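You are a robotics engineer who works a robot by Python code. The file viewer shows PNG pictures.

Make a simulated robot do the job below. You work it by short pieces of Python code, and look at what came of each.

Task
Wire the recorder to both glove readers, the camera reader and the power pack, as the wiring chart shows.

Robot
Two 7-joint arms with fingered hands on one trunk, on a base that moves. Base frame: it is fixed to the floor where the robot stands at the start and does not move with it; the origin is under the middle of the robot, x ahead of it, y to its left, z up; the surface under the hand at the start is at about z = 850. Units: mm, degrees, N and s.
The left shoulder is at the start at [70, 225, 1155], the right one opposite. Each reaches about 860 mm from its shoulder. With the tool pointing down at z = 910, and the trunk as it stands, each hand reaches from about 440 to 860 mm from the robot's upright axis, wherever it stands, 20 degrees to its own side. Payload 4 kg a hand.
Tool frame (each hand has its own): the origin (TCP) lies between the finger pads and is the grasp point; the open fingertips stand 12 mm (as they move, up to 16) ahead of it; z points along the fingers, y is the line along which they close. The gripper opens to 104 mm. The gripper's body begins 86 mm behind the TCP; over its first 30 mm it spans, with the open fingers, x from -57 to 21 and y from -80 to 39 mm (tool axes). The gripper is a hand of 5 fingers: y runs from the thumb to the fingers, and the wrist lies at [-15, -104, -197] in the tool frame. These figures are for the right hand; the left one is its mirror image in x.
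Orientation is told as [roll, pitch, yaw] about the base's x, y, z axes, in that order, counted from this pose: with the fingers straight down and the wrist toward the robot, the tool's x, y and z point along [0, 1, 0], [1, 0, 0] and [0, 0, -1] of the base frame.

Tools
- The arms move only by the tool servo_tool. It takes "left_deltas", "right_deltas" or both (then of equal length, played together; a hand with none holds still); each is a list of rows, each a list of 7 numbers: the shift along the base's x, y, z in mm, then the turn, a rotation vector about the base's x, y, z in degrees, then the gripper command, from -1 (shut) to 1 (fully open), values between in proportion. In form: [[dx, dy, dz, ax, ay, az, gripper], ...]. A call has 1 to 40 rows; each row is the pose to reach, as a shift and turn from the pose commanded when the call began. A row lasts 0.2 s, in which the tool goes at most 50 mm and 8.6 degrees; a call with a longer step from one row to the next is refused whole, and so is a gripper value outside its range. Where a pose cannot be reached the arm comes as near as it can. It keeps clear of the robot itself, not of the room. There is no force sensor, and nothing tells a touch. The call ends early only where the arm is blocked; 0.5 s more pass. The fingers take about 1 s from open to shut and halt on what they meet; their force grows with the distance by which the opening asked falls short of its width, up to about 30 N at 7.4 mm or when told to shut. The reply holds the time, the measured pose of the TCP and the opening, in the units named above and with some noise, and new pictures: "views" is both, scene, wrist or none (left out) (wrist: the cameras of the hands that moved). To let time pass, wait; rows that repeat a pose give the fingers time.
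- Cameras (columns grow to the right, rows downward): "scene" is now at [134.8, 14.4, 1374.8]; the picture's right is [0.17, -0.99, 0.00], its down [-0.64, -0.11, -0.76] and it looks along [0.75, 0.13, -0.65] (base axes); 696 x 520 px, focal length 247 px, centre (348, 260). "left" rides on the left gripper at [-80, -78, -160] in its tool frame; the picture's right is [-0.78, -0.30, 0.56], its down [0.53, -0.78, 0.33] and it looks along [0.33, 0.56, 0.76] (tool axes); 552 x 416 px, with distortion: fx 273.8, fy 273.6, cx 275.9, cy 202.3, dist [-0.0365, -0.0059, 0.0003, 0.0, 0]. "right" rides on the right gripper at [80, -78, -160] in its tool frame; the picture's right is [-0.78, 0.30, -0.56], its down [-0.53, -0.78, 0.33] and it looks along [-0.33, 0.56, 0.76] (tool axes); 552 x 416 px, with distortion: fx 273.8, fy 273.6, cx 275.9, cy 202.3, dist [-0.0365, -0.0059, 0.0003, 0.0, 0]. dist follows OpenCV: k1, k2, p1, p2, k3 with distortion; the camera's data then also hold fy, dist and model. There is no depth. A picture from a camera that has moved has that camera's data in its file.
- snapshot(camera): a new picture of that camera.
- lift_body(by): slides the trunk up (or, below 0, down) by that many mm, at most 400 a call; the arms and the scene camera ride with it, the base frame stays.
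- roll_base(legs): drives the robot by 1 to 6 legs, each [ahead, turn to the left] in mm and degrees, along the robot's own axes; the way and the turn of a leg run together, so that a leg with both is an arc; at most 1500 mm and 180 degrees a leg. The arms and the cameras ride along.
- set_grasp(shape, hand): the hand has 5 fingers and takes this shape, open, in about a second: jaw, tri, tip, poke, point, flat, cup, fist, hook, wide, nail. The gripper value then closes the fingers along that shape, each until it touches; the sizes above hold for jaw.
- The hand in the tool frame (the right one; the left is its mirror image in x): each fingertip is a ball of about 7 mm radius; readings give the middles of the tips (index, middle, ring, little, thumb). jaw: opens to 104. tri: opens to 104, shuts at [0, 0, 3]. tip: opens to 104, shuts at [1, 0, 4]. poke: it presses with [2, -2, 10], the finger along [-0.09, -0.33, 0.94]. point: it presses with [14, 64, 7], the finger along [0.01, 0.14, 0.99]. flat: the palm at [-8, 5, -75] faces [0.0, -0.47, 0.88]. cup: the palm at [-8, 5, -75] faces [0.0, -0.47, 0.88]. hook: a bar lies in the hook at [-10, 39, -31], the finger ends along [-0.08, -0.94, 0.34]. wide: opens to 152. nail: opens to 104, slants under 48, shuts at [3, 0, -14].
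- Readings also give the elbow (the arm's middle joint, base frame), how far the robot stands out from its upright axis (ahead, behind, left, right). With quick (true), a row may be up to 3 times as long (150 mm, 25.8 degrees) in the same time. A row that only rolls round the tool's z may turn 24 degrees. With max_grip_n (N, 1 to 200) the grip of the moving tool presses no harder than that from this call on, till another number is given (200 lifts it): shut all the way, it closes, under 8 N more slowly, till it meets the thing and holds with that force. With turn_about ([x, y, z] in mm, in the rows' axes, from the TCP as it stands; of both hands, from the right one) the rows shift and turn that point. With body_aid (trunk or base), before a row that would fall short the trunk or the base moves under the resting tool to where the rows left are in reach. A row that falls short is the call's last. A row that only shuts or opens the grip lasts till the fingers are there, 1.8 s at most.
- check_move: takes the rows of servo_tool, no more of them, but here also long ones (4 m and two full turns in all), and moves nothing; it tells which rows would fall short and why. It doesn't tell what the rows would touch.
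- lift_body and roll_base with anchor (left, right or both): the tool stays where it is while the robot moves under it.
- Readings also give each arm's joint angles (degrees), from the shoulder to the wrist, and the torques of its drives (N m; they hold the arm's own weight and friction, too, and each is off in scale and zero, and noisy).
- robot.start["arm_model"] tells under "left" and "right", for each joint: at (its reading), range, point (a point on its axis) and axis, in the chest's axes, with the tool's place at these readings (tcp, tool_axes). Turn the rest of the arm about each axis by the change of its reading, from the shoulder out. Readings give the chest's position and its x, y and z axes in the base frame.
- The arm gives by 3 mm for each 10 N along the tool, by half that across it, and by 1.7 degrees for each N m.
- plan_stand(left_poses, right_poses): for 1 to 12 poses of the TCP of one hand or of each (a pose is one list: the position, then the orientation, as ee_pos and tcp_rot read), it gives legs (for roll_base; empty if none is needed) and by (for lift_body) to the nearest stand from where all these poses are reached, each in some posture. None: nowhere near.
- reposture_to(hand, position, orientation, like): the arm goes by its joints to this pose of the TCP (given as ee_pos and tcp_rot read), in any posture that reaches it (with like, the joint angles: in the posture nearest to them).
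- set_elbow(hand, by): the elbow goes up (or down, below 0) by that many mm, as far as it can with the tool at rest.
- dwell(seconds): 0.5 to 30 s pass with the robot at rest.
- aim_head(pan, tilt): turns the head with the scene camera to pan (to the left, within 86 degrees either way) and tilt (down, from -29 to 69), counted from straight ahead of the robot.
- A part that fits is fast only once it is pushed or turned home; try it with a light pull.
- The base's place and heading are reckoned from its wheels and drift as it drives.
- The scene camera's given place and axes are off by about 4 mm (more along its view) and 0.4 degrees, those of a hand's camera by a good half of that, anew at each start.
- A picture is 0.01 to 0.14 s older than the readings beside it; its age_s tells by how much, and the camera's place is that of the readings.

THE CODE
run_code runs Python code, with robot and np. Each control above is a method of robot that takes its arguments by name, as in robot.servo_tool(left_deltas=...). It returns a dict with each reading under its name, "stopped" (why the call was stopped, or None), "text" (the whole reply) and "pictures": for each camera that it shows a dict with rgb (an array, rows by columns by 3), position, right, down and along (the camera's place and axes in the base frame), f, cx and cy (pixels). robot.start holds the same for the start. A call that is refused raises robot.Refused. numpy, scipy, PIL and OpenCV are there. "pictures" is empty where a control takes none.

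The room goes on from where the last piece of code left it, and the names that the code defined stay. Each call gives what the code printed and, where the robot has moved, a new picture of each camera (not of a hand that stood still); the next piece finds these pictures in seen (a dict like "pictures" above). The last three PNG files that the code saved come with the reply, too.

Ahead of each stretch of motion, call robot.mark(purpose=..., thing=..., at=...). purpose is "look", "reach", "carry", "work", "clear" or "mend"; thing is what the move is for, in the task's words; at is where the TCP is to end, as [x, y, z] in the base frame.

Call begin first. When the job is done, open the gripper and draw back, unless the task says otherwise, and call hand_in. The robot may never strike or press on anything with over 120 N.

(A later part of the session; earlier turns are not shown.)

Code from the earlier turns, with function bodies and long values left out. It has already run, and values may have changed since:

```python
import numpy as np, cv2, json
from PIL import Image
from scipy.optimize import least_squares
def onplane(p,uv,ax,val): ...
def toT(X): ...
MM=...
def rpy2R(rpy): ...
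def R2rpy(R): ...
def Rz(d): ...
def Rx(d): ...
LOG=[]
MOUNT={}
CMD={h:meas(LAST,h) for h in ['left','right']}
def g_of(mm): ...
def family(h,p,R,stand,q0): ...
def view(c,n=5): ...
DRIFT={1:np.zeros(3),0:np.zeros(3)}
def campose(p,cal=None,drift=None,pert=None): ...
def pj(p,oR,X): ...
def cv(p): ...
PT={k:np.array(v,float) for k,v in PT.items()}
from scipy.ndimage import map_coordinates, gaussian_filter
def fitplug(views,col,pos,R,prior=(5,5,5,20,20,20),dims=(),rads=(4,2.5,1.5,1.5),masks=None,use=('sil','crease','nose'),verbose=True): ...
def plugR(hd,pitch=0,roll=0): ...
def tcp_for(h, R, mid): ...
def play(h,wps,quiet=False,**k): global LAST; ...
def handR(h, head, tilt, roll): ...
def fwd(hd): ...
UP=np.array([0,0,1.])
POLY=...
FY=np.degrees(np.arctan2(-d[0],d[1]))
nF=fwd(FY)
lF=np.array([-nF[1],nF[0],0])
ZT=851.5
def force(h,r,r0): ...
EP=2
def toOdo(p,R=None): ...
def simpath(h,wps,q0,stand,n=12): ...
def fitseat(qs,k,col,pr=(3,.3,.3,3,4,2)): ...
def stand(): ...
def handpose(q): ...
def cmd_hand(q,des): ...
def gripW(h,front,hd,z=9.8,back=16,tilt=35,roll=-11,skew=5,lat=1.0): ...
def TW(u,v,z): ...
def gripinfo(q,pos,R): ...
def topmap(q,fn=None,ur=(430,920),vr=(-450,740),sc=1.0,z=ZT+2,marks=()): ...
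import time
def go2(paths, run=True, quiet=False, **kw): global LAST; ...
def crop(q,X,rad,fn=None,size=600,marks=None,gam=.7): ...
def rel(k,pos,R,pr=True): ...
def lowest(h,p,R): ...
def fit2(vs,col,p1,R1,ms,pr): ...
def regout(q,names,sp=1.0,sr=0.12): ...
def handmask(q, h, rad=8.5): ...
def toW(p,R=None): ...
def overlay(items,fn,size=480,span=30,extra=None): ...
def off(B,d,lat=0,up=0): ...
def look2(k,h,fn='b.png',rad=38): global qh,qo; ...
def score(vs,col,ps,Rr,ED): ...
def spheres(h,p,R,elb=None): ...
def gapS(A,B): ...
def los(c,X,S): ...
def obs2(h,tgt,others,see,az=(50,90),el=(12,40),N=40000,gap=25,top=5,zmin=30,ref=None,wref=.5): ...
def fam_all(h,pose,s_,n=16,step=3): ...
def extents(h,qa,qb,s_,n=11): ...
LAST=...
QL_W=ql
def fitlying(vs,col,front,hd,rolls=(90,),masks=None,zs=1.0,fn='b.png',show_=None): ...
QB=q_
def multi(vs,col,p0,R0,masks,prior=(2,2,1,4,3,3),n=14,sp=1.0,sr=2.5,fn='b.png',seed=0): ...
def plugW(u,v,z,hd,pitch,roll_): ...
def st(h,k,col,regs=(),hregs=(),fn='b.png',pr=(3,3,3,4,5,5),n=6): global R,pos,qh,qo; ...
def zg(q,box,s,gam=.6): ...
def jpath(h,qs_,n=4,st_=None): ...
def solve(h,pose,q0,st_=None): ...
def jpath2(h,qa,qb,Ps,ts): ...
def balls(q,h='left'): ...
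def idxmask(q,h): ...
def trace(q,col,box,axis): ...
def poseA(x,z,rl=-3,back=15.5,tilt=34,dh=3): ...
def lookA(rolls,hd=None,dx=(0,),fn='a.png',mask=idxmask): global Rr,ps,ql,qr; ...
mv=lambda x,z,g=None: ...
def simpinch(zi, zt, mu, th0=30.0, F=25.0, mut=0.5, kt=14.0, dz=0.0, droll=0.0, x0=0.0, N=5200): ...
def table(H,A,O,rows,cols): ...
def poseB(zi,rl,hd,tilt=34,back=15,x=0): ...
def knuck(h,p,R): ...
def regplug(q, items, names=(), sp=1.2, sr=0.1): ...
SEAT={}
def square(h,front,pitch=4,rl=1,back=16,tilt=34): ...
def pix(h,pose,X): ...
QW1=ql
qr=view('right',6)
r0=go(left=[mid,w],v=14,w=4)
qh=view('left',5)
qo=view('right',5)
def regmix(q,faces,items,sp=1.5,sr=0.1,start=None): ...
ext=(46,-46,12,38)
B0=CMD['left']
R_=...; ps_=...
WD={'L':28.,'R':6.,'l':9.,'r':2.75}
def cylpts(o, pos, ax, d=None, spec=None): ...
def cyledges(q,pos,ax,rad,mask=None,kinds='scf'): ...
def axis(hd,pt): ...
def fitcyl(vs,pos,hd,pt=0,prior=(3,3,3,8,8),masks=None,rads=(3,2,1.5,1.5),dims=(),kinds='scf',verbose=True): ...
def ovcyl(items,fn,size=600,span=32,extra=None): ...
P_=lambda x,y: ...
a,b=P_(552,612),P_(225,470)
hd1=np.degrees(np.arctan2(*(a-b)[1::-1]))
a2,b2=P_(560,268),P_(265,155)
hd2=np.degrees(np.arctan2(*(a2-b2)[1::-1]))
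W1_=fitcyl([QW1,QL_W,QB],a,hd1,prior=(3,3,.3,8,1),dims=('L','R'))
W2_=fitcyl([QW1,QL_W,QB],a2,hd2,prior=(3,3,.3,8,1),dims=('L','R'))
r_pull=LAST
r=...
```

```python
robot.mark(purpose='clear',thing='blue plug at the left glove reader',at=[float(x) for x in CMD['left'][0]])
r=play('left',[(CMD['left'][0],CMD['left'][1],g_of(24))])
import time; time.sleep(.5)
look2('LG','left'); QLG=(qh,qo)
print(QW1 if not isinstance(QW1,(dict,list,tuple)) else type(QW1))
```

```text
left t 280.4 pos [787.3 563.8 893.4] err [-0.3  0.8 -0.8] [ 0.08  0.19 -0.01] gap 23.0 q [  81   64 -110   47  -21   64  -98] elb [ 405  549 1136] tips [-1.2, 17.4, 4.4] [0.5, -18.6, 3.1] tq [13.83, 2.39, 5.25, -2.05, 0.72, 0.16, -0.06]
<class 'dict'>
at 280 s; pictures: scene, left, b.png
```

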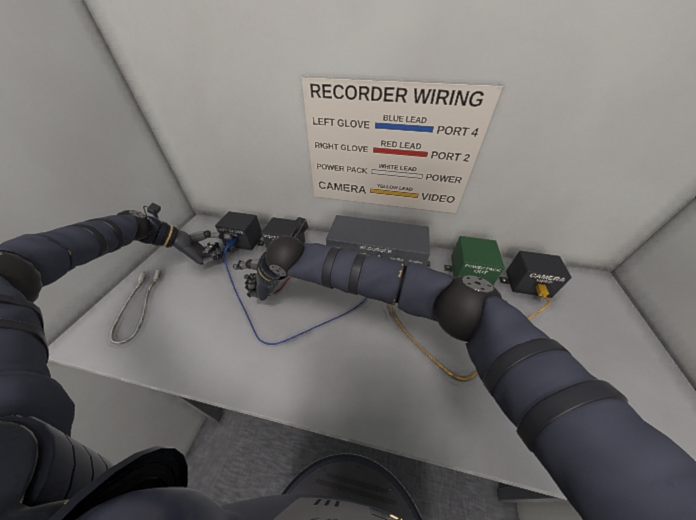

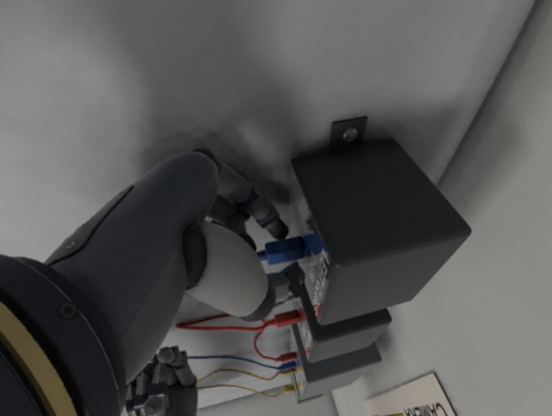

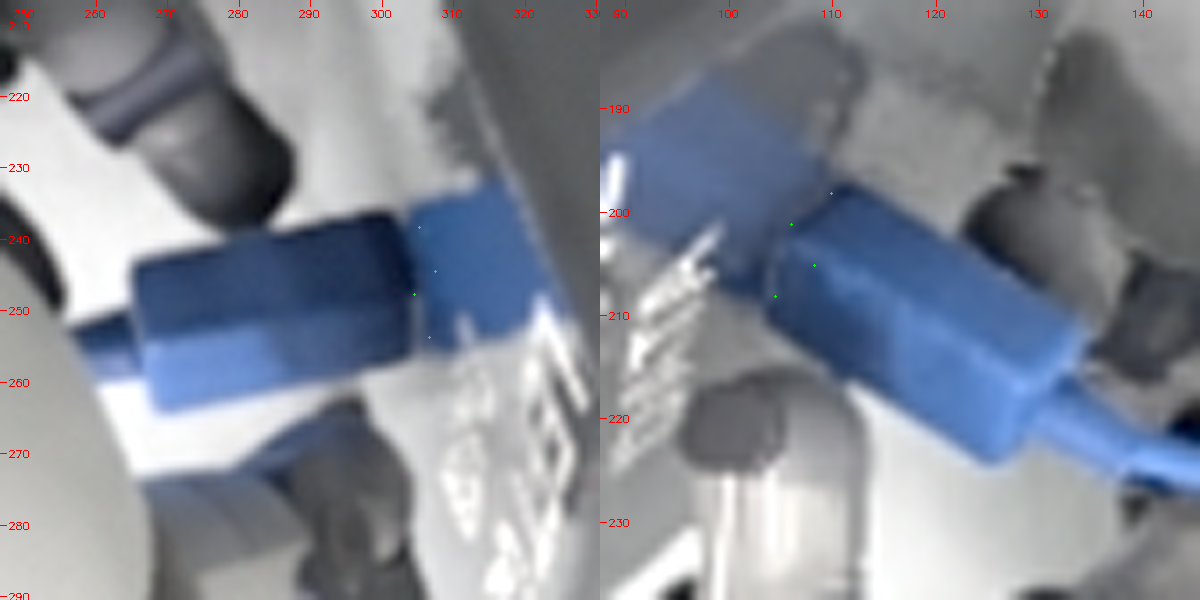

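```python
WD.update(L=28.0,R=6.0)
qs=view('scene',6); topmap(qs,'a.png')
W1=TW(718.6,634.4,ZT+6); W2=TW(701,668.9,ZT+6)
s0=stand(); print(s0, DRIFT[EP])
qL=np.array(LAST['left_joint angles']); qR=np.array(LAST['right_joint angles'])
print(MM['left']['rng'].T, MM['right']['rng'].T)
for tl in (34,28):
  P,R=toOdo(*gripW('left',W1,32.6,z=6.8,back=15,tilt=tl,roll=-1.5,skew=4,lat=0))
  print('tilt',tl,P.round(),np.round(R2rpy(R)))
  for cz in (1167,1300,1400):
    print('chest',cz); fam_all('left',(P,R),(s0[0],s0[1],s0[2],cz),n=10,step=4)
```

```text
(235.5, 14.4, np.float64(6.632514615138463), 1167.0) [ 0.948 -6.072 -0.158]
[[ -66.  -23. -147.    2. -164. -115. -172.]
 [ 170.  147.  147.  144.  164.  115.  172.]] [[ -66.  -23. -147.    2. -164. -115. -172.]
 [ 170.  147.  147.  144.  164.  115.  172.]]
tilt 34 [631. 702. 861.] [-34.  -2. 127.]
chest 1167
  family
      [ 20.  15.  33.  95. -34. -84.  88.] [426. 312. 876.] 107
      [ 10.  34.  16.  95. -16. -93. 108.] [369. 405. 904.] 107
      [  7.  54.  -1.  95.   4. -95. 130.] [342. 482. 976.] 107
      [ 73. -11.  98.  95. -69. -31.  43.] [ 616.  172. 1069.] 107
      [ 83.  -9. 109.  95. -71. -21.  35.] [ 629.  185. 1119.] 107
      [ 91.  -6. 118.  95. -68. -13.  24.] [ 633.  203. 1161.] 107
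      [ 99.  -1. 128.  95. -35.  -4. -18.] [ 631.  231. 1204.] 107
      [100.   1. 130.  95.  -8.  -4. -47.] [ 630.  238. 1212.] 107
  family
      [  10.   65.  -15.   95. -164.   93.  -38.] [ 343.  514. 1031.] 107
      [  51.   79.  -72.   95. -148.   85.  -21.] [ 366.  537. 1121.] 107
      [ 102.   77. -132.   95. -140.   79.  -12.] [ 390.  534. 1172.] 107
      [ 113.   74. -147.   95. -137.   76.   -8.] [ 402.  530. 1192.] 107
  family
      [ -54.  128.   -1.   95.   57.  -57. -172.] [ 477.  477. 1271.] 107
      [ -58.  146.  -17.   95.   66.  -40. -160.] [ 541.  406. 1295.] 107
chest 1300
  family
      [ 14.  12.  33.  79. -37. -66. 103.] [397. 298. 994.] 107
      [  7.  30.  11.  79. -20. -76. 122.] [ 354.  384. 1020.] 107
      [  7.  48. -13.  79.  -2. -79. 141.] [ 348.  457. 1079.] 107
      [ 18.  61. -40.  79.  13. -78. 157.] [ 368.  498. 1141.] 107
      [ 73.  -2. 123.  79. -65.  -6.  34.] [ 616.  226. 1194.] 107
      [ 76.   0. 127.  79. -40.  -3.   5.] [ 620.  236. 1208.] 107
      [ 77.   1. 129.  79.   1.  -2. -39.] [ 621.  242. 1215.] 107
  family
      [ 18.   7.  40.  79. 137.  62. -83.] [418. 271. 995.] 107
      [ 33.  -4.  64.  79. 123.  47. -98.] [ 489.  211. 1027.] 107
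      [  59.   -7.  102.   79.  108.   21. -120.] [ 585.  195. 1128.] 107
      [  76.   -0.  127.   79.  136.    3. -171.] [ 620.  235. 1207.] 107
      [  76.   -0.  127.   79.  136.    3. -171.] [ 620.  235. 1207.] 107
  family
      [  22.   63.  -47.   79. -164.   77.  -21.] [ 374.  503. 1153.] 107
      [  56.   67.  -98.   79. -150.   71.   -5.] [ 419.  513. 1217.] 107
      [  87.   58. -147.   79. -135.   60.   10.] [ 482.  492. 1274.] 107
      [  87.   58. -147.   79. -135.   60.   10.] [ 482.  492. 1274.] 107
chest 1400
  family
      [ 16.  14.  31.  57. -45. -52. 119.] [ 406.  305. 1099.] 107
      [ 11.  28.   4.  57. -25. -61. 134.] [ 378.  370. 1118.] 107
      [ 14.  41. -24.  57.  -7. -65. 150.] [ 380.  427. 1158.] 107
      [  54.    1.  113.   57. -124.  -10.  112.] [ 565.  243. 1200.] 107
      [  58.    3.  123.   57. -164.   -7.  142.] [ 577.  255. 1219.] 107
      [ 35.  53. -76.  57.  20. -63. 172.] [ 427.  469. 1229.] 107
  family
      [ 17.  12.  35.  57. 133.  50. -63.] [ 412.  297. 1099.] 107
      [ 28.   2.  61.  57. 114.  38. -75.] [ 465.  248. 1114.] 107
      [ 41.  -1.  88.  57.  93.  23. -81.] [ 521.  230. 1152.] 107
      [ 57.   2. 119.  57.  36.   8. -54.] [ 572.  250. 1211.] 107
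      [ 61.   6. 130.  57. -25.   7.  -4.] [ 583.  267. 1233.] 107
      [ 67.  11. 144.  57. -72.  13.  28.] [ 591.  296. 1259.] 107
  family
      [  63.    7.  133.   57.  140.   -8. -172.] [ 586.  272. 1239.] 107
      [  68.   13.  147.   57.  104.  -15. -150.] [ 591.  302. 1264.] 107
  family
      [  59.   51. -124.   57.   40.  -55. -172.] [ 485.  462. 1276.] 107
      [  68.   45. -147.   57.   51.  -48. -164.] [ 519.  441. 1293.] 107
tilt 28 [631. 702. 861.] [-28.  -1. 127.]
chest 1167
  family
      [ 22.  18.  31.  92. -33. -90.  86.] [436. 329. 886.] 107
      [ 14.  37.  14.  92. -12. -98. 105.] [383. 416. 917.] 107
      [ 12.  55.  -4.  92.   9. -99. 126.] [358. 487. 987.] 107
      [ 73. -10.  95.  92. -79. -37.  49.] [ 617.  181. 1069.] 107
      [ 55.  78. -73.  92.  37. -87. 152.] [ 374.  535. 1122.] 107
      [ 91.  -5. 117.  92. -95. -17.  47.] [ 634.  209. 1165.] 107
      [ 102.    3.  131.   92. -151.   -4.   90.] [ 627.  249. 1224.] 107
      [ 103.    3.  132.   92. -164.   -4.  102.] [ 626.  252. 1228.] 107
  family
      [  13.   62.  -12.   92. -164.   97.  -48.] [ 356.  504. 1015.] 107
      [  50.   78.  -68.   92. -144.   88.  -29.] [ 373.  534. 1116.] 107
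      [ 100.   76. -128.   92. -134.   80.  -20.] [ 396.  533. 1172.] 107
      [ 114.   72. -147.   92. -129.   76.  -16.] [ 410.  526. 1198.] 107
  family
      [ 24.  15.  33.  92. 144.  88. -97.] [446. 315. 886.] 107
      [  38.    0.   53.   92.  126.   72. -112.] [516. 236. 915.] 107
      [  76.  -10.   98.   92.   99.   34. -132.] [ 621.  183. 1084.] 107
      [ 100.    1.  128.   92.   54.    6. -113.] [ 629.  240. 1214.] 107
      [104.   4. 133.  92.  -5.   4. -59.] [ 625.  256. 1232.] 107
      [104.   5. 134.  92. -19.   4. -45.] [ 623.  260. 1236.] 107
chest 1300
  family
      [ 16.  16.  29.  76. -34. -73. 101.] [ 405.  317. 1003.] 107
      [ 10.  33.   7.  76. -14. -81. 119.] [ 367.  398. 1032.] 107
      [ 12.  50. -17.  76.   5. -82. 137.] [ 363.  465. 1091.] 107
      [ 24.  62. -45.  76.  20. -79. 151.] [ 381.  499. 1150.] 107
      [  75.   -0.  122.   76. -105.  -10.   68.] [ 619.  234. 1203.] 107
      [  65.   66. -107.   76.   39.  -69.  168.] [ 434.  511. 1231.] 107
      [  74.   64. -121.   76.   44.  -66.  172.] [ 449.  507. 1247.] 107
  family
      [  19.   59.  -36.   76. -164.   80.  -33.] [ 374.  492. 1133.] 107
      [  52.   67.  -88.   76. -146.   73.  -16.] [ 416.  512. 1209.] 107
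      [  89.   58. -147.   76. -127.   59.   -0.] [ 485.  490. 1279.] 107
      [  89.   58. -147.   76. -127.   59.   -0.] [ 485.  490. 1279.] 107
  family
      [ 82.   6. 135.  76. 164.  -4. 147.] [ 625.  266. 1242.] 107
      [ 84.   7. 137.  76. 136.  -5. 172.] [ 625.  274. 1250.] 107
chest 1400
  family
      [ 21.  11.  39.  55. -49. -53. 109.] [ 434.  294. 1107.] 107
      [ 32.   3.  66.  55. -69. -41.  99.] [ 486.  252. 1127.] 107
      [ 45.   0.  92.  55. -92. -27.  95.] [ 537.  240. 1168.] 107
      [  55.    3.  113.   55. -120.  -17.  103.] [ 569.  252. 1207.] 107
      [ 37.  53. -75.  55.  26. -63. 163.] [ 434.  468. 1232.] 107
      [  52.   53. -106.   55.   40.  -58.  172.] [ 467.  468. 1264.] 107
  family
      [ 21.  12.  37.  55. 133.  54. -70.] [ 431.  297. 1107.] 107
      [ 32.   3.  64.  55. 112.  42. -81.] [ 483.  254. 1125.] 107
      [ 50.   1. 102.  55.  76.  22. -84.] [ 554.  243. 1186.] 107
      [ 62.   7. 128.  55.  15.  11. -48.] [ 586.  273. 1238.] 107
      [ 69.  14. 146.  55. -48.  14.  -3.] [ 593.  307. 1270.] 107
      [ 69.  14. 147.  55. -50.  14.  -1.] [ 593.  309. 1271.] 107
  family
      [  27.   50.  -54.   55. -164.   66.  -25.] [ 414.  459. 1206.] 107
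      [  53.   53. -107.   55. -140.   58.   -8.] [ 468.  468. 1265.] 107
      [  69.   44. -147.   55. -120.   47.    4.] [ 522.  441. 1298.] 107
  family
      [ 66.  10. 137.  55. 164. -11. 155.] [ 590.  287. 1253.] 107
      [ 68.  12. 144.  55. 140. -13. 172.] [ 592.  302. 1266.] 107
at 280 s; pictures: a.png
```

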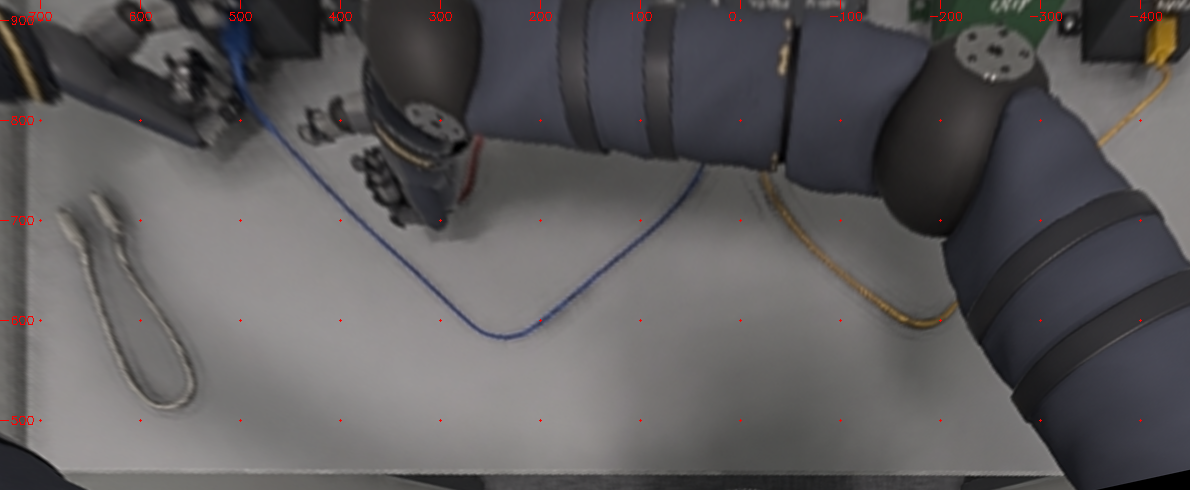

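```python
s0=stand()
def insW(h,k,d,roll_,tilt=34,back=15,skew=4):
    sg=1 if h=='right' else -1; R=Rz(FY)@Rx(sg*roll_)@handR(h,-sg*skew,tilt,0)
    return toOdo(tcp_for(h,R,PT[k]+nF*(d-back)),R)
for rl in (45,60,75):
    P=insW('left','PP',0,rl); print('left at PP roll',rl,toT(P[0]).round(),np.round(R2rpy(P[1])),knuck('left',*P)); fam_all('left',P,s0,n=8,step=4)
for u,v,hd in ((620,60,96),(680,40,96),(680,40,126)):
    P=toOdo(*gripW('right',TW(u,v,0),hd,z=6.8,back=15,tilt=34,roll=-1.5,skew=4,lat=0)); print('right pick',u,v,hd); fam_all('right',P,s0,n=8,step=4)
```

```text
left at PP roll 45 [ 840. -234.  894.] [-30.  45. 102.] [[805, -175, 58], [788, -180, 53], [772, -188, 48], [758, -196, 45]]
  family
      [  68.  -23.  -71.   49. -145.   85.    1.] [ 582.   72. 1063.] 107
      [  89.  -23. -109.   48. -102.   67.   13.] [ 601.   72. 1156.] 107
      [  89.  -23. -109.   48. -102.   67.   13.] [ 601.   72. 1156.] 107
  family
      [  78.  -21.  -89.   48.   56.  -78. -172.] [ 598.   79. 1105.] 107
      [  89.  -23. -109.   48.   78.  -67. -167.] [ 601.   72. 1156.] 107
left at PP roll 60 [ 840. -233.  894.] [-27.  60. 104.] [[805, -170, 40], [788, -176, 36], [772, -185, 33], [758, -194, 33]]
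  family
      [  51.  -21.  -48.   62. -164.   82.   -7.] [547.  86. 985.] 107
      [  74.  -11.  -85.   62. -127.   68.   15.] [ 611.  134. 1079.] 107
      [ 102.  -21. -131.   62.  -80.   37.   24.] [ 604.   88. 1220.] 107
      [ 105.  -23. -136.   62.  -73.   34.   22.] [ 596.   77. 1231.] 107
  family
      [  65.  -13.  -72.   62.   40.  -74. -172.] [ 594.  125. 1039.] 107
      [  92.  -14. -113.   62.   80.  -50. -156.] [ 620.  120. 1169.] 107
      [ 105.  -23. -136.   62.  107.  -34. -158.] [ 596.   77. 1231.] 107
  family
      [ 48. -23. -44.  62.  12. -83. 170.] [537.  76. 980.] 107
      [ 50. -22. -47.  62.  15. -83. 172.] [544.  83. 984.] 107
left at PP roll 75 [ 840. -233.  893.] [-19.  74. 111.] [[805, -170, 21], [788, -177, 19], [772, -186, 19], [758, -194, 21]]
  family
      [  57.   -7.  -66.   70.   38.  -64. -172.] [580. 159. 995.] 107
      [  90.   -7. -114.   70.   71.  -35. -146.] [ 629.  160. 1157.] 107
      [ 109.  -23. -147.   70.  108.   -8. -146.] [ 593.   79. 1249.] 107
      [ 109.  -23. -147.   70.  108.   -8. -146.] [ 593.   79. 1249.] 107
  family
      [ 38. -23. -34.  70.  11. -74. 164.] [503.  80. 941.] 107
      [ 43. -16. -44.  70.  20. -72. 172.] [529. 111. 950.] 107
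right pick 620 60 96
  family
      [ -1.   4. -41. 132.  -6. -79.  57.] [ 318. -243.  837.] 107
      [ 18.  20. -58. 132.  -1. -81.  82.] [ 416. -328.  869.] 107
      [ 52.  29. -90. 132.   6. -79. 117.] [ 545. -373.  983.] 107
      [  96.   13. -131.  132.   12.  -71.  165.] [ 633. -289. 1188.] 107
      [ 101.    8. -135.  132.   13.  -70.  172.] [ 634. -263. 1216.] 107
right pick 680 40 96
  family
      [  0.  -6. -27. 125.   0. -78.  40.] [ 327. -191.  840.] 107
      [ -7. -23. -17. 125.  -5. -78.  20.] [ 290. -100.  866.] 107
      [ 55.  33. -86. 125.  13. -69. 112.] [ 546. -397. 1004.] 107
      [  98.   20. -131.  125.   12.  -59.  158.] [ 623. -331. 1196.] 107
      [ 106.   12. -140.  125.   10.  -56.  172.] [ 626. -289. 1241.] 107
right pick 680 40 126
  family
      [  12.   -4.  -17.  113. -148.   86. -168.] [ 394. -208.  849.] 107
      [  29.   25.  -45.  113. -133.   63. -139.] [ 470. -362.  909.] 107
      [  69.   39.  -94.  113. -134.   34. -104.] [ 562. -422. 1069.] 107
      [  97.   29. -128.  113. -164.   19.  -54.] [ 604. -380. 1190.] 107
      [  97.   29. -128.  113. -164.   19.  -54.] [ 604. -380. 1190.] 107
  family
      [ 12.  -4. -16. 113.  32. -86.  12.] [ 393. -205.  849.] 107
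      [ 21.  17. -34. 113.  43. -72.  32.] [ 441. -317.  876.] 107
      [ 58.  38. -81. 113.  49. -41.  66.] [ 542. -421. 1026.] 107
      [  92.   32. -122.  113.   26.  -21.  112.] [ 598. -393. 1168.] 107
      [ 108.   19. -143.  113.  -18.  -20.  172.] [ 614. -329. 1248.] 107
      [ 108.   19. -143.  113.  -18.  -20.  172.] [ 614. -329. 1248.] 107
at 280 s; pictures: none, as the robot has not moved
```

```python
OBS_R=toOdo(PT['PP']-106*nF-160*lF+37*UP,rpy2R([20,0,-8])); print('obs',toT(OBS_R[0]).round(),pix('right',toW(*OBS_R),np.array([PT['PP'],PT['PP']-nF*80,PT['CAM'],PT['pow']]))); fam_all('right',OBS_R,s0,n=10,step=4)
print('cam',toT(OBS_R[0]+OBS_R[1]@MOUNT['right'][0]).round())
for rl in (45,60,75):
    P=insW('right','pow',0,rl); print('right at POWER roll',rl,toT(P[0]).round(),np.round(R2rpy(P[1])),knuck('right',*P)); fam_all('right',P,s0,n=8,step=4)
for u,v,hd in ((680,40,66),(680,40,110),(680,40,150)):
    P=toOdo(*gripW('right',TW(u,v,0),hd,z=6.8,back=15,tilt=34,roll=-1.5,skew=4,lat=0)); print('right pick',u,v,hd); fam_all('right',P,s0,n=8,step=4)
```

```text
obs [ 751. -395.  929.] [[102.0, 129.0], [59.0, 204.0], [262.0, 165.0], [-122.0, 79.0]]
  family
      [  21.   20.   28.  112. -147.  103. -172.] [ 435. -355.  887.] 107
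      [   4.   65.    3.  112. -118.   65. -139.] [ 342. -534. 1031.] 107
      [  37.   86.  -46.  112. -110.   44. -127.] [ 344. -563. 1148.] 107
      [  93.   87. -103.  112. -109.   41. -126.] [ 346. -563. 1164.] 107
      [ 134.   86. -147.  112. -108.   38. -124.] [ 350. -562. 1180.] 107
  family
      [  26.   12.   34.  112.   25. -108.   -1.] [ 464. -311.  886.] 106
      [  39.   -4.   48.  112.    4. -113.  -23.] [ 527. -227.  919.] 92
      [  55.  -14.   65.  112.  -17. -111.  -45.] [ 578. -168.  989.] 70
      [  6.  77.  -7. 112.  67. -53.  47.] [ 339. -556. 1094.] 107
      [ 39.  87. -48. 112.  70. -43.  53.] [ 344. -563. 1149.] 107
      [  95.   87. -105.  112.   71.  -41.   54.] [ 346. -563. 1165.] 107
      [ 96. -17. 106. 112. -50. -87. -79.] [ 627. -150. 1193.] 53
      [106. -14. 117. 112. -56. -78. -86.] [ 622. -171. 1247.] 65
  family
      [ 55. -14.  64. 112. 163. 111. 136.] [ 577. -169.  987.] 71
      [ 95. -18. 106. 112. 131.  88. 101.] [ 627. -149. 1190.] 52
      [131.   9. 144. 112. 111.  46.  75.] [ 563. -293. 1369.] 101
      [134.  12. 147. 112. 109.  42.  73.] [ 551. -314. 1377.] 104
  family
      [  30.    6.   38.  112. -162.  110.  172.] [ 486. -281.  892.] 103
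      [  30.    6.   38.  112. -162.  110.  172.] [ 486. -281.  892.] 103
cam [ 680. -355. 1107.]
right at POWER roll 45 [840. -72. 894.] [ 30.  45. -90.] [[805, -143, 58], [788, -138, 53], [773, -130, 48], [759, -121, 45]]
  family
      [  38.    9.  -32.   99. -164.  106.  -29.] [ 523. -271.  919.] 107
      [  66.   29.  -74.   99. -131.   86.    1.] [ 584. -377. 1053.] 107
      [ 105.   23. -125.   99. -107.   53.   21.] [ 611. -347. 1237.] 107
      [ 119.    9. -147.   99.  -94.   33.   26.] [ 603. -274. 1311.] 107
  family
      [  78.   31.  -89.   99.   57.  -78. -172.] [ 596. -384. 1105.] 107
      [ 113.   17. -137.   99.   79.  -43. -156.] [ 609. -314. 1278.] 107
      [ 119.    9. -147.   99.   86.  -33. -154.] [ 603. -274. 1311.] 107
  family
      [  30.   -9.  -15.   99.   -6. -108.  131.] [ 489. -178.  896.] 107
      [  38.    9.  -32.   99.   16. -106.  151.] [ 523. -272.  919.] 107
      [ 54.  24. -57.  99.  38. -95. 172.] [ 564. -352.  993.] 107
  family
      [ 29. -17.  -7.  99. 164. 106. -59.] [ 476. -133.  901.] 107
      [ 28. -23.  -2.  99. 157. 104. -65.] [ 468. -103.  909.] 107
right at POWER roll 60 [840. -73. 894.] [ 27.  60. -92.] [[805, -148, 40], [788, -141, 36], [773, -132, 33], [759, -124, 33]]
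  family
      [  30.    2.  -16.  101. -162.  101.  -37.] [ 488. -241.  890.] 107
      [  54.   33.  -60.  101. -130.   77.   -4.] [ 547. -398. 1007.] 107
      [  95.   35. -114.  101. -112.   46.   17.] [ 590. -407. 1181.] 107
      [ 117.   18. -147.  101. -104.   20.   32.] [ 600. -324. 1294.] 107
  family
      [  28.   -2.  -12.  101.   13. -102.  138.] [ 482. -215.  887.] 107
      [ 36.  16. -31. 101.  32. -94. 158.] [ 509. -315.  918.] 107
      [ 48.  30. -51. 101.  46. -82. 172.] [ 537. -381.  979.] 107
right at POWER roll 75 [840. -73. 893.] [ 19.  74. -99.] [[805, -148, 21], [788, -141, 19], [773, -131, 19], [759, -123, 21]]
  family
      [  25.   -2.   -5.  101. -154.   95.  -42.] [ 464. -220.  876.] 107
      [  35.   27.  -35.  101. -131.   75.  -17.] [ 496. -372.  932.] 107
      [  72.   44.  -88.  101. -113.   44.    5.] [ 550. -446. 1089.] 107
      [ 108.   31. -140.  101. -111.   12.   32.] [ 591. -388. 1244.] 107
      [ 112.   26. -147.  101. -126.    7.   51.] [ 595. -364. 1267.] 107
  family
      [  78.   44.  -96.  101.   68.  -40. -172.] [ 557. -445. 1113.] 107
      [ 109.   30. -140.  101.   68.  -12. -147.] [ 591. -386. 1246.] 107
      [ 112.   26. -147.  101.   54.   -7. -128.] [ 595. -364. 1267.] 107
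right pick 680 40 66
  family
      [  3.  -3. -47. 123. -33. -89.  82.] [ 340. -202.  840.] 107
      [-14. -22. -35. 123. -42. -72.  61.] [ 252. -102.  870.] 107
      [  65.   17. -100.  123.   12. -103.  149.] [ 598. -309. 1026.] 107
      [  86.   10. -118.  123.   26.  -95.  171.] [ 635. -270. 1133.] 107
  family
      [  70.   16. -105.  123. -164.  101.  -25.] [ 611. -302. 1054.] 107
      [ 106.   -5. -135.  123. -142.   81.   13.] [ 626. -187. 1243.] 106
      [ 121.  -23. -145.  123. -136.   64.   32.] [ 571.  -92. 1307.] 104
  family
      [  7.   1. -50. 123. 150.  92. -93.] [ 362. -222.  841.] 107
      [ -14.  -23.  -35.  123.  137.   71. -120.] [248. -96. 873.] 107
      [ 27.  13. -67. 123. 164. 101. -71.] [ 462. -287.  879.] 107
  family
      [ 101.   -1. -131.  123.   36.  -85. -172.] [ 633. -210. 1219.] 107
      [ 121.  -23. -145.  123.   44.  -64. -148.] [ 571.  -92. 1307.] 104
right pick 680 40 110
  family
      [  5.  -6. -20. 121.  16. -82.  25.] [ 353. -194.  842.] 107
      [ -0. -23. -10. 121.   9. -86.   7.] [ 326. -102.  865.] 107
      [ 54.  37. -81. 121.  26. -54.  93.] [ 535. -415. 1009.] 107
      [  94.   29. -126.  121.   12.  -41.  140.] [ 607. -376. 1176.] 107
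      [ 109.   15. -144.  121.   -2.  -40.  172.] [ 619. -304. 1256.] 107
  family
      [   6.   -3.  -22.  121. -163.   81. -152.] [ 359. -209.  841.] 107
      [  26.   26.  -49.  121. -154.   66. -116.] [ 455. -362.  900.] 107
      [  68.   37.  -96.  121. -157.   49.  -74.] [ 563. -416. 1061.] 107
      [  87.   32. -118.  121. -164.   43.  -51.] [ 597. -393. 1144.] 107
right pick 680 40 150
  family
      [ 23.  -2. -16.  98.  50. -94.  -5.] [ 456. -214.  872.] 106
      [ 32.  16. -36.  98.  67. -76.   6.] [ 494. -312.  905.] 107
      [ 66.  34. -86.  98.  95. -39.  13.] [ 572. -398. 1054.] 107
      [  94.   27. -124.   98.  141.  -15.  -14.] [ 610. -368. 1177.] 107
      [  98.   24. -130.   98.  164.  -13.  -33.] [ 615. -353. 1199.] 107
  family
      [  36.   20.  -42.   98. -109.   71. -172.] [ 505. -333.  920.] 107
      [  70.   34.  -90.   98.  -82.   36. -168.] [ 577. -398. 1068.] 107
      [  81.   32. -105.   98.  -70.   26. -172.] [ 594. -392. 1116.] 107
  family
      [ 103.   20. -137.   98. -164.  -13.  -61.] [ 618. -333. 1223.] 107
      [ 109.   13. -147.   98. -128.  -18.  -90.] [ 621. -297. 1254.] 107
  family
      [  22.   -6.  -13.   98. -134.   97.  172.] [ 451. -196.  871.] 105
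      [  21.  -23.    3.   98. -152.  108.  157.] [ 434. -105.  890.] 94
at 280 s; pictures: none, as the robot has not moved
```

```python
PPL=insW('left','PP',-60,68)
cands=[]
for (b,l,z,rpy) in ((100,135,45,(18,0,-5)),(95,125,45,(15,0,-5)),(95,125,45,(15,-10,-5)),(90,130,50,(15,0,5)),(106,160,37,(20,0,-8))):
    P=toOdo(PT['PP']-b*nF-l*lF+z*UP,rpy2R(list(rpy))); c=P[0]+P[1]@MOUNT['right'][0]; uv=pix('right',toW(*P),np.array([PT['PP'],PT['PP']-nF*85,PT['CAM']]))
    f=family('right',*P,s0,np.array([37,86,-46,112,-110,44,-127.]))
    print(b,l,z,rpy,'cam',(toT(c)-toT(PT['PP'])).round(),uv,[round(cv2.pointPolygonTest(POLY['right'],tuple(u),True)) for u in uv],'gap',round(gapS(spheres('right',*P),spheres('left',*PPL))),'elbow v min',round(min(toT(e)[1] for q,e in f)))
    cands.append(P)
ex=[(r['stands out'],toT(r['right_elbow']).round(),r['chest position']) for c,r in LOG if 'stands out' in r and toT(r['right_elbow'])[1]<-540]
print(ex[-6:])
```

```text
100 135 45 (18, 0, -5) cam [-172.  -86.  222.] [[136.0, 138.0], [93.0, 216.0], [287.0, 180.0]] [-147, -172, 1] gap 117 elbow v min -560
95 125 45 (15, 0, -5) cam [-165.  -67.  220.] [[142.0, 138.0], [99.0, 220.0], [293.0, 186.0]] [-141, -165, 9] gap 107 elbow v min -557
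95 125 45 (15, -10, -5) cam [-194.  -61.  204.] [[138.0, 152.0], [92.0, 227.0], [285.0, 200.0]] [-141, -167, -6] gap 105 elbow v min -561
90 130 50 (15, 0, 5) cam [-168.  -85.  225.] [[162.0, 134.0], [108.0, 202.0], [300.0, 199.0]] [-124, -168, 4] gap 110 elbow v min -557
106 160 37 (20, 0, -8) cam [-177. -113.  215.] [[102.0, 129.0], [56.0, 209.0], [262.0, 165.0]] [-182, -207, -24] gap 141 elbow v min -563
[([611.0, 270.0, 593.0, 596.0], array([ 442., -542., 1160.]), [238.0, 8.9, 1155.1]), ([609.0, 270.0, 594.0, 598.0], array([ 433., -547., 1157.]), [243.0, 9.5, 1155.2]), ([614.0, 270.0, 594.0, 597.0], array([ 433., -546., 1162.]), [240.9, 9.9, 1155.2]), ([588.0, 270.0, 594.0, 610.0], array([ 391., -559., 1185.]), [240.8, 9.9, 1155.2]), ([758.0, 270.0, 499.0, 617.0], array([ 188., -556., 1064.]), [76.5, -6.7, 1152.7]), ([757.0, 270.0, 499.0, 613.0], array([ 189., -551., 1052.]), [77.4, -8.0, 1152.9])]
at 280 s; pictures: none, as the robot has not moved
```

```python
OBS_R=toOdo(PT['PP']-104*nF-148*lF+42*UP,rpy2R([19,0,-7]))
qR=np.array(LAST['right_joint angles']); qL=np.array(LAST['left_joint angles'])
qR1=solve('right',OBS_R,np.array([75,80,-90,110,-110,44,-127.]))
Ps=[toOdo(TW(*x)) for x in ((700,335,975),(700,220,1010),(705,20,1015),(720,-180,1005),(740,-330,975))]
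wR=jpath2('right',qR,qR1,Ps,(0.03,.16,.42,.68,.9))+[OBS_R+(None,)]
simpath('right',wR,qR,s0)
def grW(h,front,hd,z,back=15,tilt=34,roll=-1.5,skew=4,lat=0): return toOdo(*gripW(h,front,hd,z=z,back=back,tilt=tilt,roll=roll,skew=skew,lat=lat))
HOV=grW('left',W1,32.6,42,back=27)
qL1=solve('left',HOV,np.array([70,72,-100,95,-140,80,-15.]))
P0,R0_=CMD['left']; a=(P0-R0_[:,2]*22+UP*5,R0_,None); b=(P0-R0_[:,2]*45+UP*35-nF*10,R0_,None)
qb=solve('left',b,qL); print(toT(P0).round(),toT(a[0]).round(),toT(b[0]).round(),toT(HOV[0]).round())
Ps=[toOdo(TW(*x)) for x in ((775,535,960),(735,580,955),(705,610,930))]
wL=[a,b]+jpath2('left',qb,qL1,Ps,(.25,.6,.88))+[HOV+(g_of(26),)]
simpath('left',wL,qL,s0)
for w in wL:
    S=spheres('left',*toW(w[0],w[1])); T=np.array([toT(s[:3]) for s in S]); print('vmax',(T[:,1]+S[:,3]).max().round(),'umax',(T[:,0]+S[:,3]).max().round(),'zmin',(T[:,2]-S[:,3]).min().round())
print(pix('left',toW(*HOV),np.array([W1,W1-fwd(32.6)*28,W2])))
_=go2({'right':(wR,0,dict(v=44)),'left':(wL,0,dict(v=22,w=7))},run=False)
```

```text
ik [  78.   86.  -87.  113. -111.   44. -125.] 0.0
      [  78.  -12.  -88.   76. -116.   50.   -5.] [699. 341. 975.] [ 56.  69. -28.]
      [  83.    9.  -88.   99. -115.   49.  -21.] [ 699.  226. 1010.] [65. 54. -7.]
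      [  85.   43.  -88.  122. -114.   47.  -53.] [ 704.   26. 1015.] [57. 30. -1.]
      [  85.   74.  -87.  129. -112.   46.  -85.] [ 720. -174. 1005.] [43. 10. -6.]
      [  83.   87.  -87.  122. -111.   44. -113.] [ 740. -324.  975.] [28. -0. -8.]
  q [  77.  -12.  -87.   76. -117.   50.   -5.] err 0.0 elbow [ 618. -141. 1099.] v range -141.0 -121.0 cam 107
  q [  83.    9.  -88.   99. -115.   49.  -21.] err 0.2 elbow [ 635. -263. 1127.] v range -263.0 -153.0 cam 107
  q [  90.   43.  -93.  122. -114.   44.  -51.] err 0.0 elbow [ 565. -442. 1164.] v range -442.0 -280.0 cam 107
  q [  95.   74.  -98.  129. -112.   43.  -84.] err 0.0 elbow [ 422. -545. 1174.] v range -545.0 -455.0 cam 107
  q [  96.   87. -101.  122. -111.   44. -112.] err 0.3 elbow [ 350. -563. 1167.] v range -563.0 -548.0 cam 107
  q [  94.   86. -103.  113. -110.   43. -124.] err 0.1 elbow [ 354. -562. 1165.] v range -563.0 -562.0 cam 107
   ik [  77.   83.  -97.  101. -144.   87.  -20.] 0.3
   ik [  87.   71. -111.   51.  -25.   69.  -97.] 0.1
[842. 478. 894.] [830. 496. 902.] [807. 514. 934.] [690. 627. 896.]
      [  98.   78. -108.   62.  -55.   73.  -78.] [773. 541. 960.] [ -2.  67. 130.]
      [ 102.   83. -103.   82.  -96.   80.  -51.] [733. 586. 955.] [-15.  36. 128.]
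      [  89.   85.  -99.   99. -129.   85.  -29.] [703. 616. 930.] [-29.  10. 127.]
  q [  82.   65. -110.   46.  -21.   66.  -99.] err 0.0 elbow [ 452.  509. 1138.] v range 505.0 509.0 cam 107
  q [  87.   71. -111.   51.  -25.   69.  -97.] err 0.0 elbow [ 425.  522. 1154.] v range 511.0 522.0 cam 107
  q [ 104.   77. -116.   62.  -52.   72.  -79.] err 0.2 elbow [ 390.  534. 1181.] v range 524.0 534.0 cam 107
  q [ 116.   83. -119.   82.  -94.   78.  -51.] err 0.0 elbow [ 357.  541. 1184.] v range 535.0 541.0 cam 107
  q [ 113.   85. -125.   99. -128.   83.  -28.] err 0.0 elbow [ 347.  543. 1175.] v range 542.0 543.0 cam 107
  q [ 107.   82. -130.  101. -140.   84.  -17.] err 0.1 elbow [ 364.  540. 1173.] v range 540.0 543.0 cam 107
vmax 684.0 umax 842.0 zmin 862.0
vmax 703.0 umax 819.0 zmin 894.0
vmax 697.0 umax 793.0 zmin 930.0
vmax 655.0 umax 768.0 zmin 933.0
vmax 647.0 umax 744.0 zmin 916.0
vmax 653.0 umax 736.0 zmin 886.0
[[314.0, 265.0], [281.0, 272.0], [301.0, 226.0]]
20 rows {'right': 20, 'left': 19} every row is in reach
left fingertips at the last pose, as now bent (base frame): [[612.0, 711.0, 894.0], [595.0, 670.0, 935.0], [581.0, 657.0, 932.0], [572.0, 648.0, 929.0], [633.0, 681.0, 893.0]]
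right fingertips at the last pose, as now bent (base frame): [[809.0, -304.0, 930.0], [782.0, -326.0, 976.0], [776.0, -343.0, 978.0], [773.0, -356.0, 981.0], [766.0, -299.0, 931.0]]
at 280 s; pictures: scene
```

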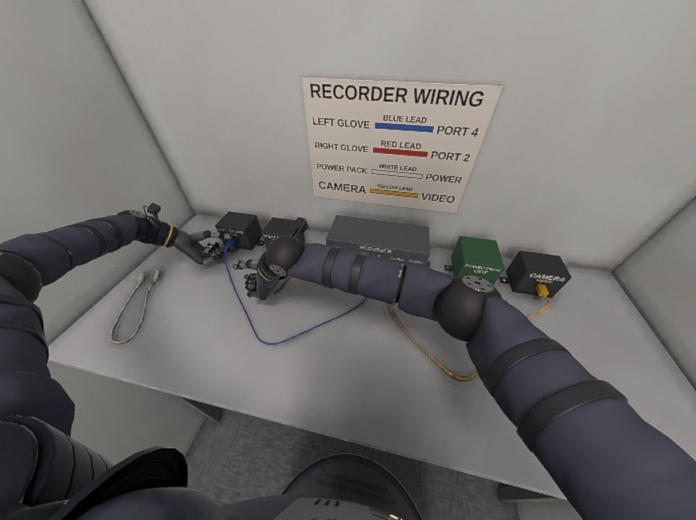

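```python
robot.mark(purpose='reach',thing='first plug of the white lead (the right hand makes room and goes to watch the power pack)',at=[float(x) for x in HOV[0]])
r=go2({'right':(wR,0,dict(v=44)),'left':(wL,0,dict(v=22,w=7))})
print(r['stands out']); time.sleep(.5)
ql=view('left',6); qs=view('scene',6); qr=view('right',6)
Image.fromarray(np.hstack([crop(ql,W1-fwd(32.6)*10,60,marks=np.array([W1,W1-fwd(32.6)*28,W2,W2-fwd(32.6)*28])),crop(qs,W1-fwd(32.6)*10,30,marks=np.array([W1,W1-fwd(32.6)*28,W2,W2-fwd(32.6)*28]))])).save('a.png')
```

```text
right t 284.9 pos [ 787.5 -301.3  932.5] err [-1.7  1.2 -1.5] [ 0.19 -0.12 -0.46] gap 26.6 q [  91   86 -100  114 -111   43 -123] elb [ 354. -563. 1163.]
left t 284.9 pos [619.8 695.3 895.9] err [-0.9 -0.2 -0.5] [ 0.08  0.06 -0.06] gap 24.9 q [ 101   82 -124  101 -141   85  -18] elb [ 364.  542. 1168.]
[557.0, 270.0, 667.0, 618.0]
at 285 s; pictures: scene, right, left, a.png
```

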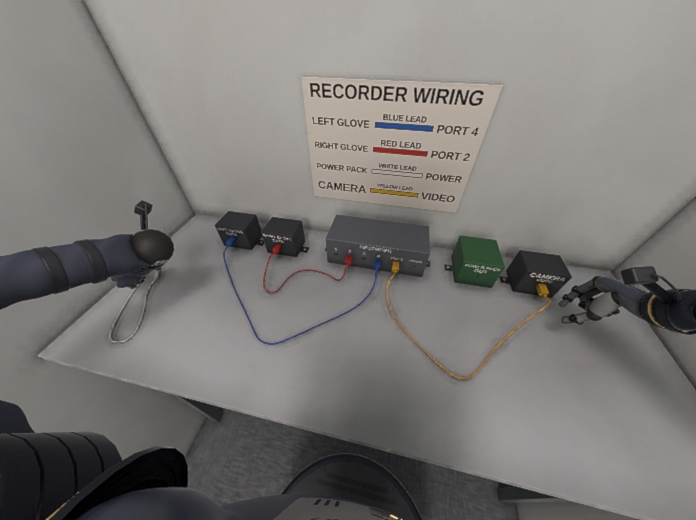

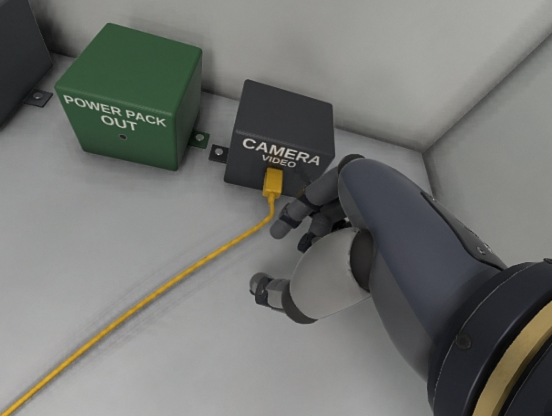

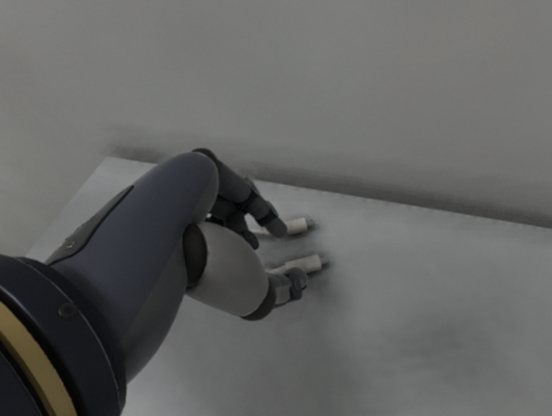

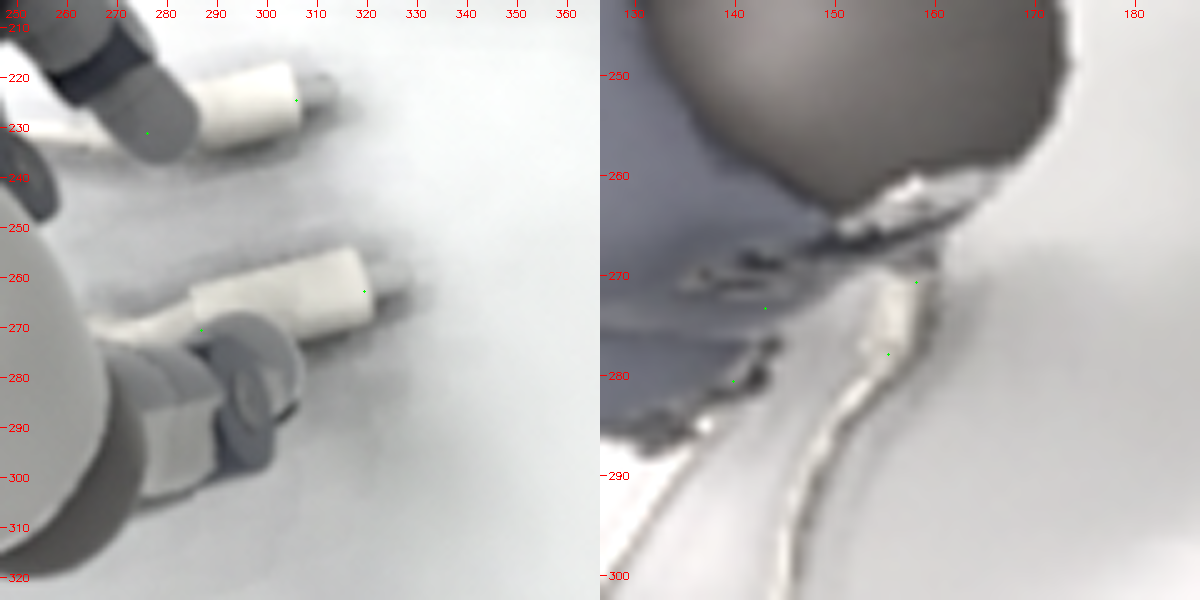

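```python
QH=ql; mk=idxmask(ql,'left')
WD.update(L=28.0,R=6.0)
p1,h1,t1,E1,sc=fitcyl([ql],W1,32.6,0,prior=(3,3,.05,8,.05),masks=[mk],dims=('L','R')); print(WD)
p2,h2,t2,E2,sc=fitcyl([ql],W2,32.6,0,prior=(3,3,.05,8,.05),masks=[mk],kinds='s')
ovcyl([(ql,p1,h1,t1,E1[0]),(ql,p2,h2,t2,E2[0])],'a.png',span=24)
print(handpose(ql)[0].round(1),toW(*CMD['left'])[0].round(1),ql['rd']['left_fingertips'])
regout(qr,['PP']); it=fitseat([qr],'CAM','y'); Image.fromarray(np.hstack([crop(qr,PT['CAM']-nF*10,30),crop(qr,PT['PP'],15)])).save('b.png')
```

```text
cyl [717.7 635.7 857.5] [34.2  0.  28.   6.2] [23] score 22
{'L': np.float64(27.999910507959516), 'R': np.float64(6.205505677102986), 'l': 9.0, 'r': 2.75}
cyl [700.5 670.  857.5] [32.9 -0. ] [20] score 15
[622.6 689.1 898.1] [623.6 689.9 896.4] [[-0.3, 20.3, 4.6], [8.7, -4.0, -48.0], [24.3, -6.6, -54.8], [35.2, -7.2, -61.8], [-0.4, -21.4, 2.6]]
PP pred [122.98 137.62] shift [-0.6  -1.15] score 19.6 g 0.4
pert [-0.36 -0.49 -0.57 -0.04  0.04 -0.01]
front [ 0.35 -0.13  0.18] tip [ 8.83 -0.26  0.79] yaw/pitch/roll [-0.9 -4.1 -6.6]
at 285 s; pictures: a.png, b.png
```

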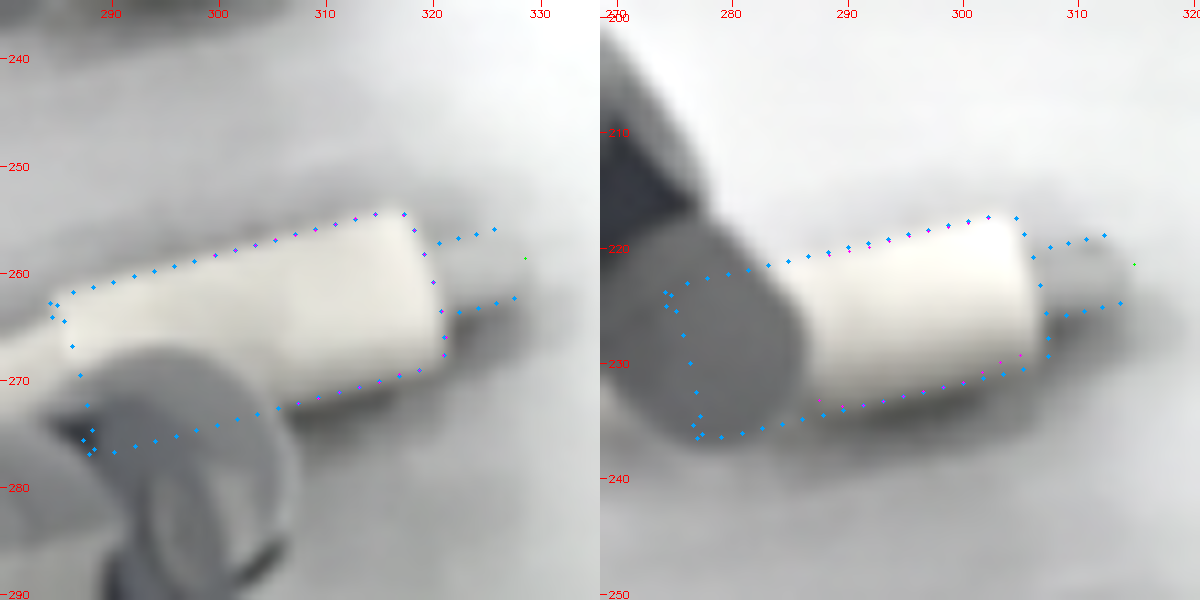

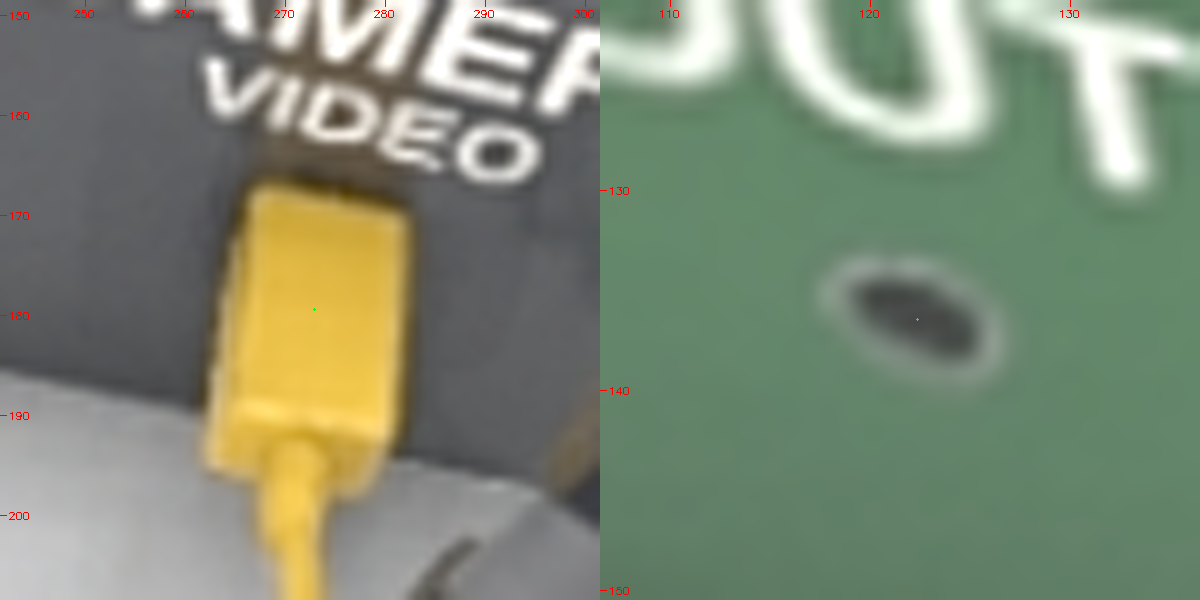

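```python
QPP=qr; WD.update(L=28.0,R=6.1)
W1=p1.copy(); H1=33.7
def gp(z,back=15,q=None,lat=0): return cmd_hand(q or QH,gripW('left',W1,H1,z=z,back=back,tilt=34,roll=-1.5,skew=4,lat=lat))+(None,)
G0=gp(5.6); print(G0[0].round(1))
r0=LAST
robot.mark(purpose='reach',thing='first plug of the white lead',at=[float(x) for x in G0[0]])
r=play('left',[gp(36,24),gp(24,19),gp(14,16),gp(8.5,15),G0]); print(force('left',r,r0))
time.sleep(.4); ql=view('left',5); mk=idxmask(ql,'left')
p1,h1,t1,E1,sc=fitcyl([ql],W1,H1,0,prior=(3,3,.05,8,.05),masks=[mk]); gripinfo(ql,p1,plugR(h1,t1,0)); print(balls(ql)[:,2]-ZT)
ovcyl([(ql,p1,h1,t1,E1[0])],'a.png',span=34,size=800,extra=balls(ql))
```

```text
[631.  703.7 858.2]
left t 286.2 pos [630.2 702.6 861.6] err [-0.8 -1.1  3.4] [-0.01 -0.17 -0.13] gap 25.5 q [  96   77 -125   95 -140   80  -13] elb [ 330  572 1163] tips [-0.5, 19.4, 3.8] [-2.1, -19.7, 2.3] tq [7.87, -1.33, 4.32, -0.73, -0.03, 0.0, -0.31]
[ 1.   2.5 -7.7]
cyl [718.3 633.7 857.5] [32.4  0. ] [25] score 23
hand [632.7 695.3 862.6] index, thumb in the plug frame [[-17.6, 19.4, 2.7], [-13.7, -19.6, 3.9]]
[8.667 9.936]
at 286 s; pictures: scene, left, a.png
```

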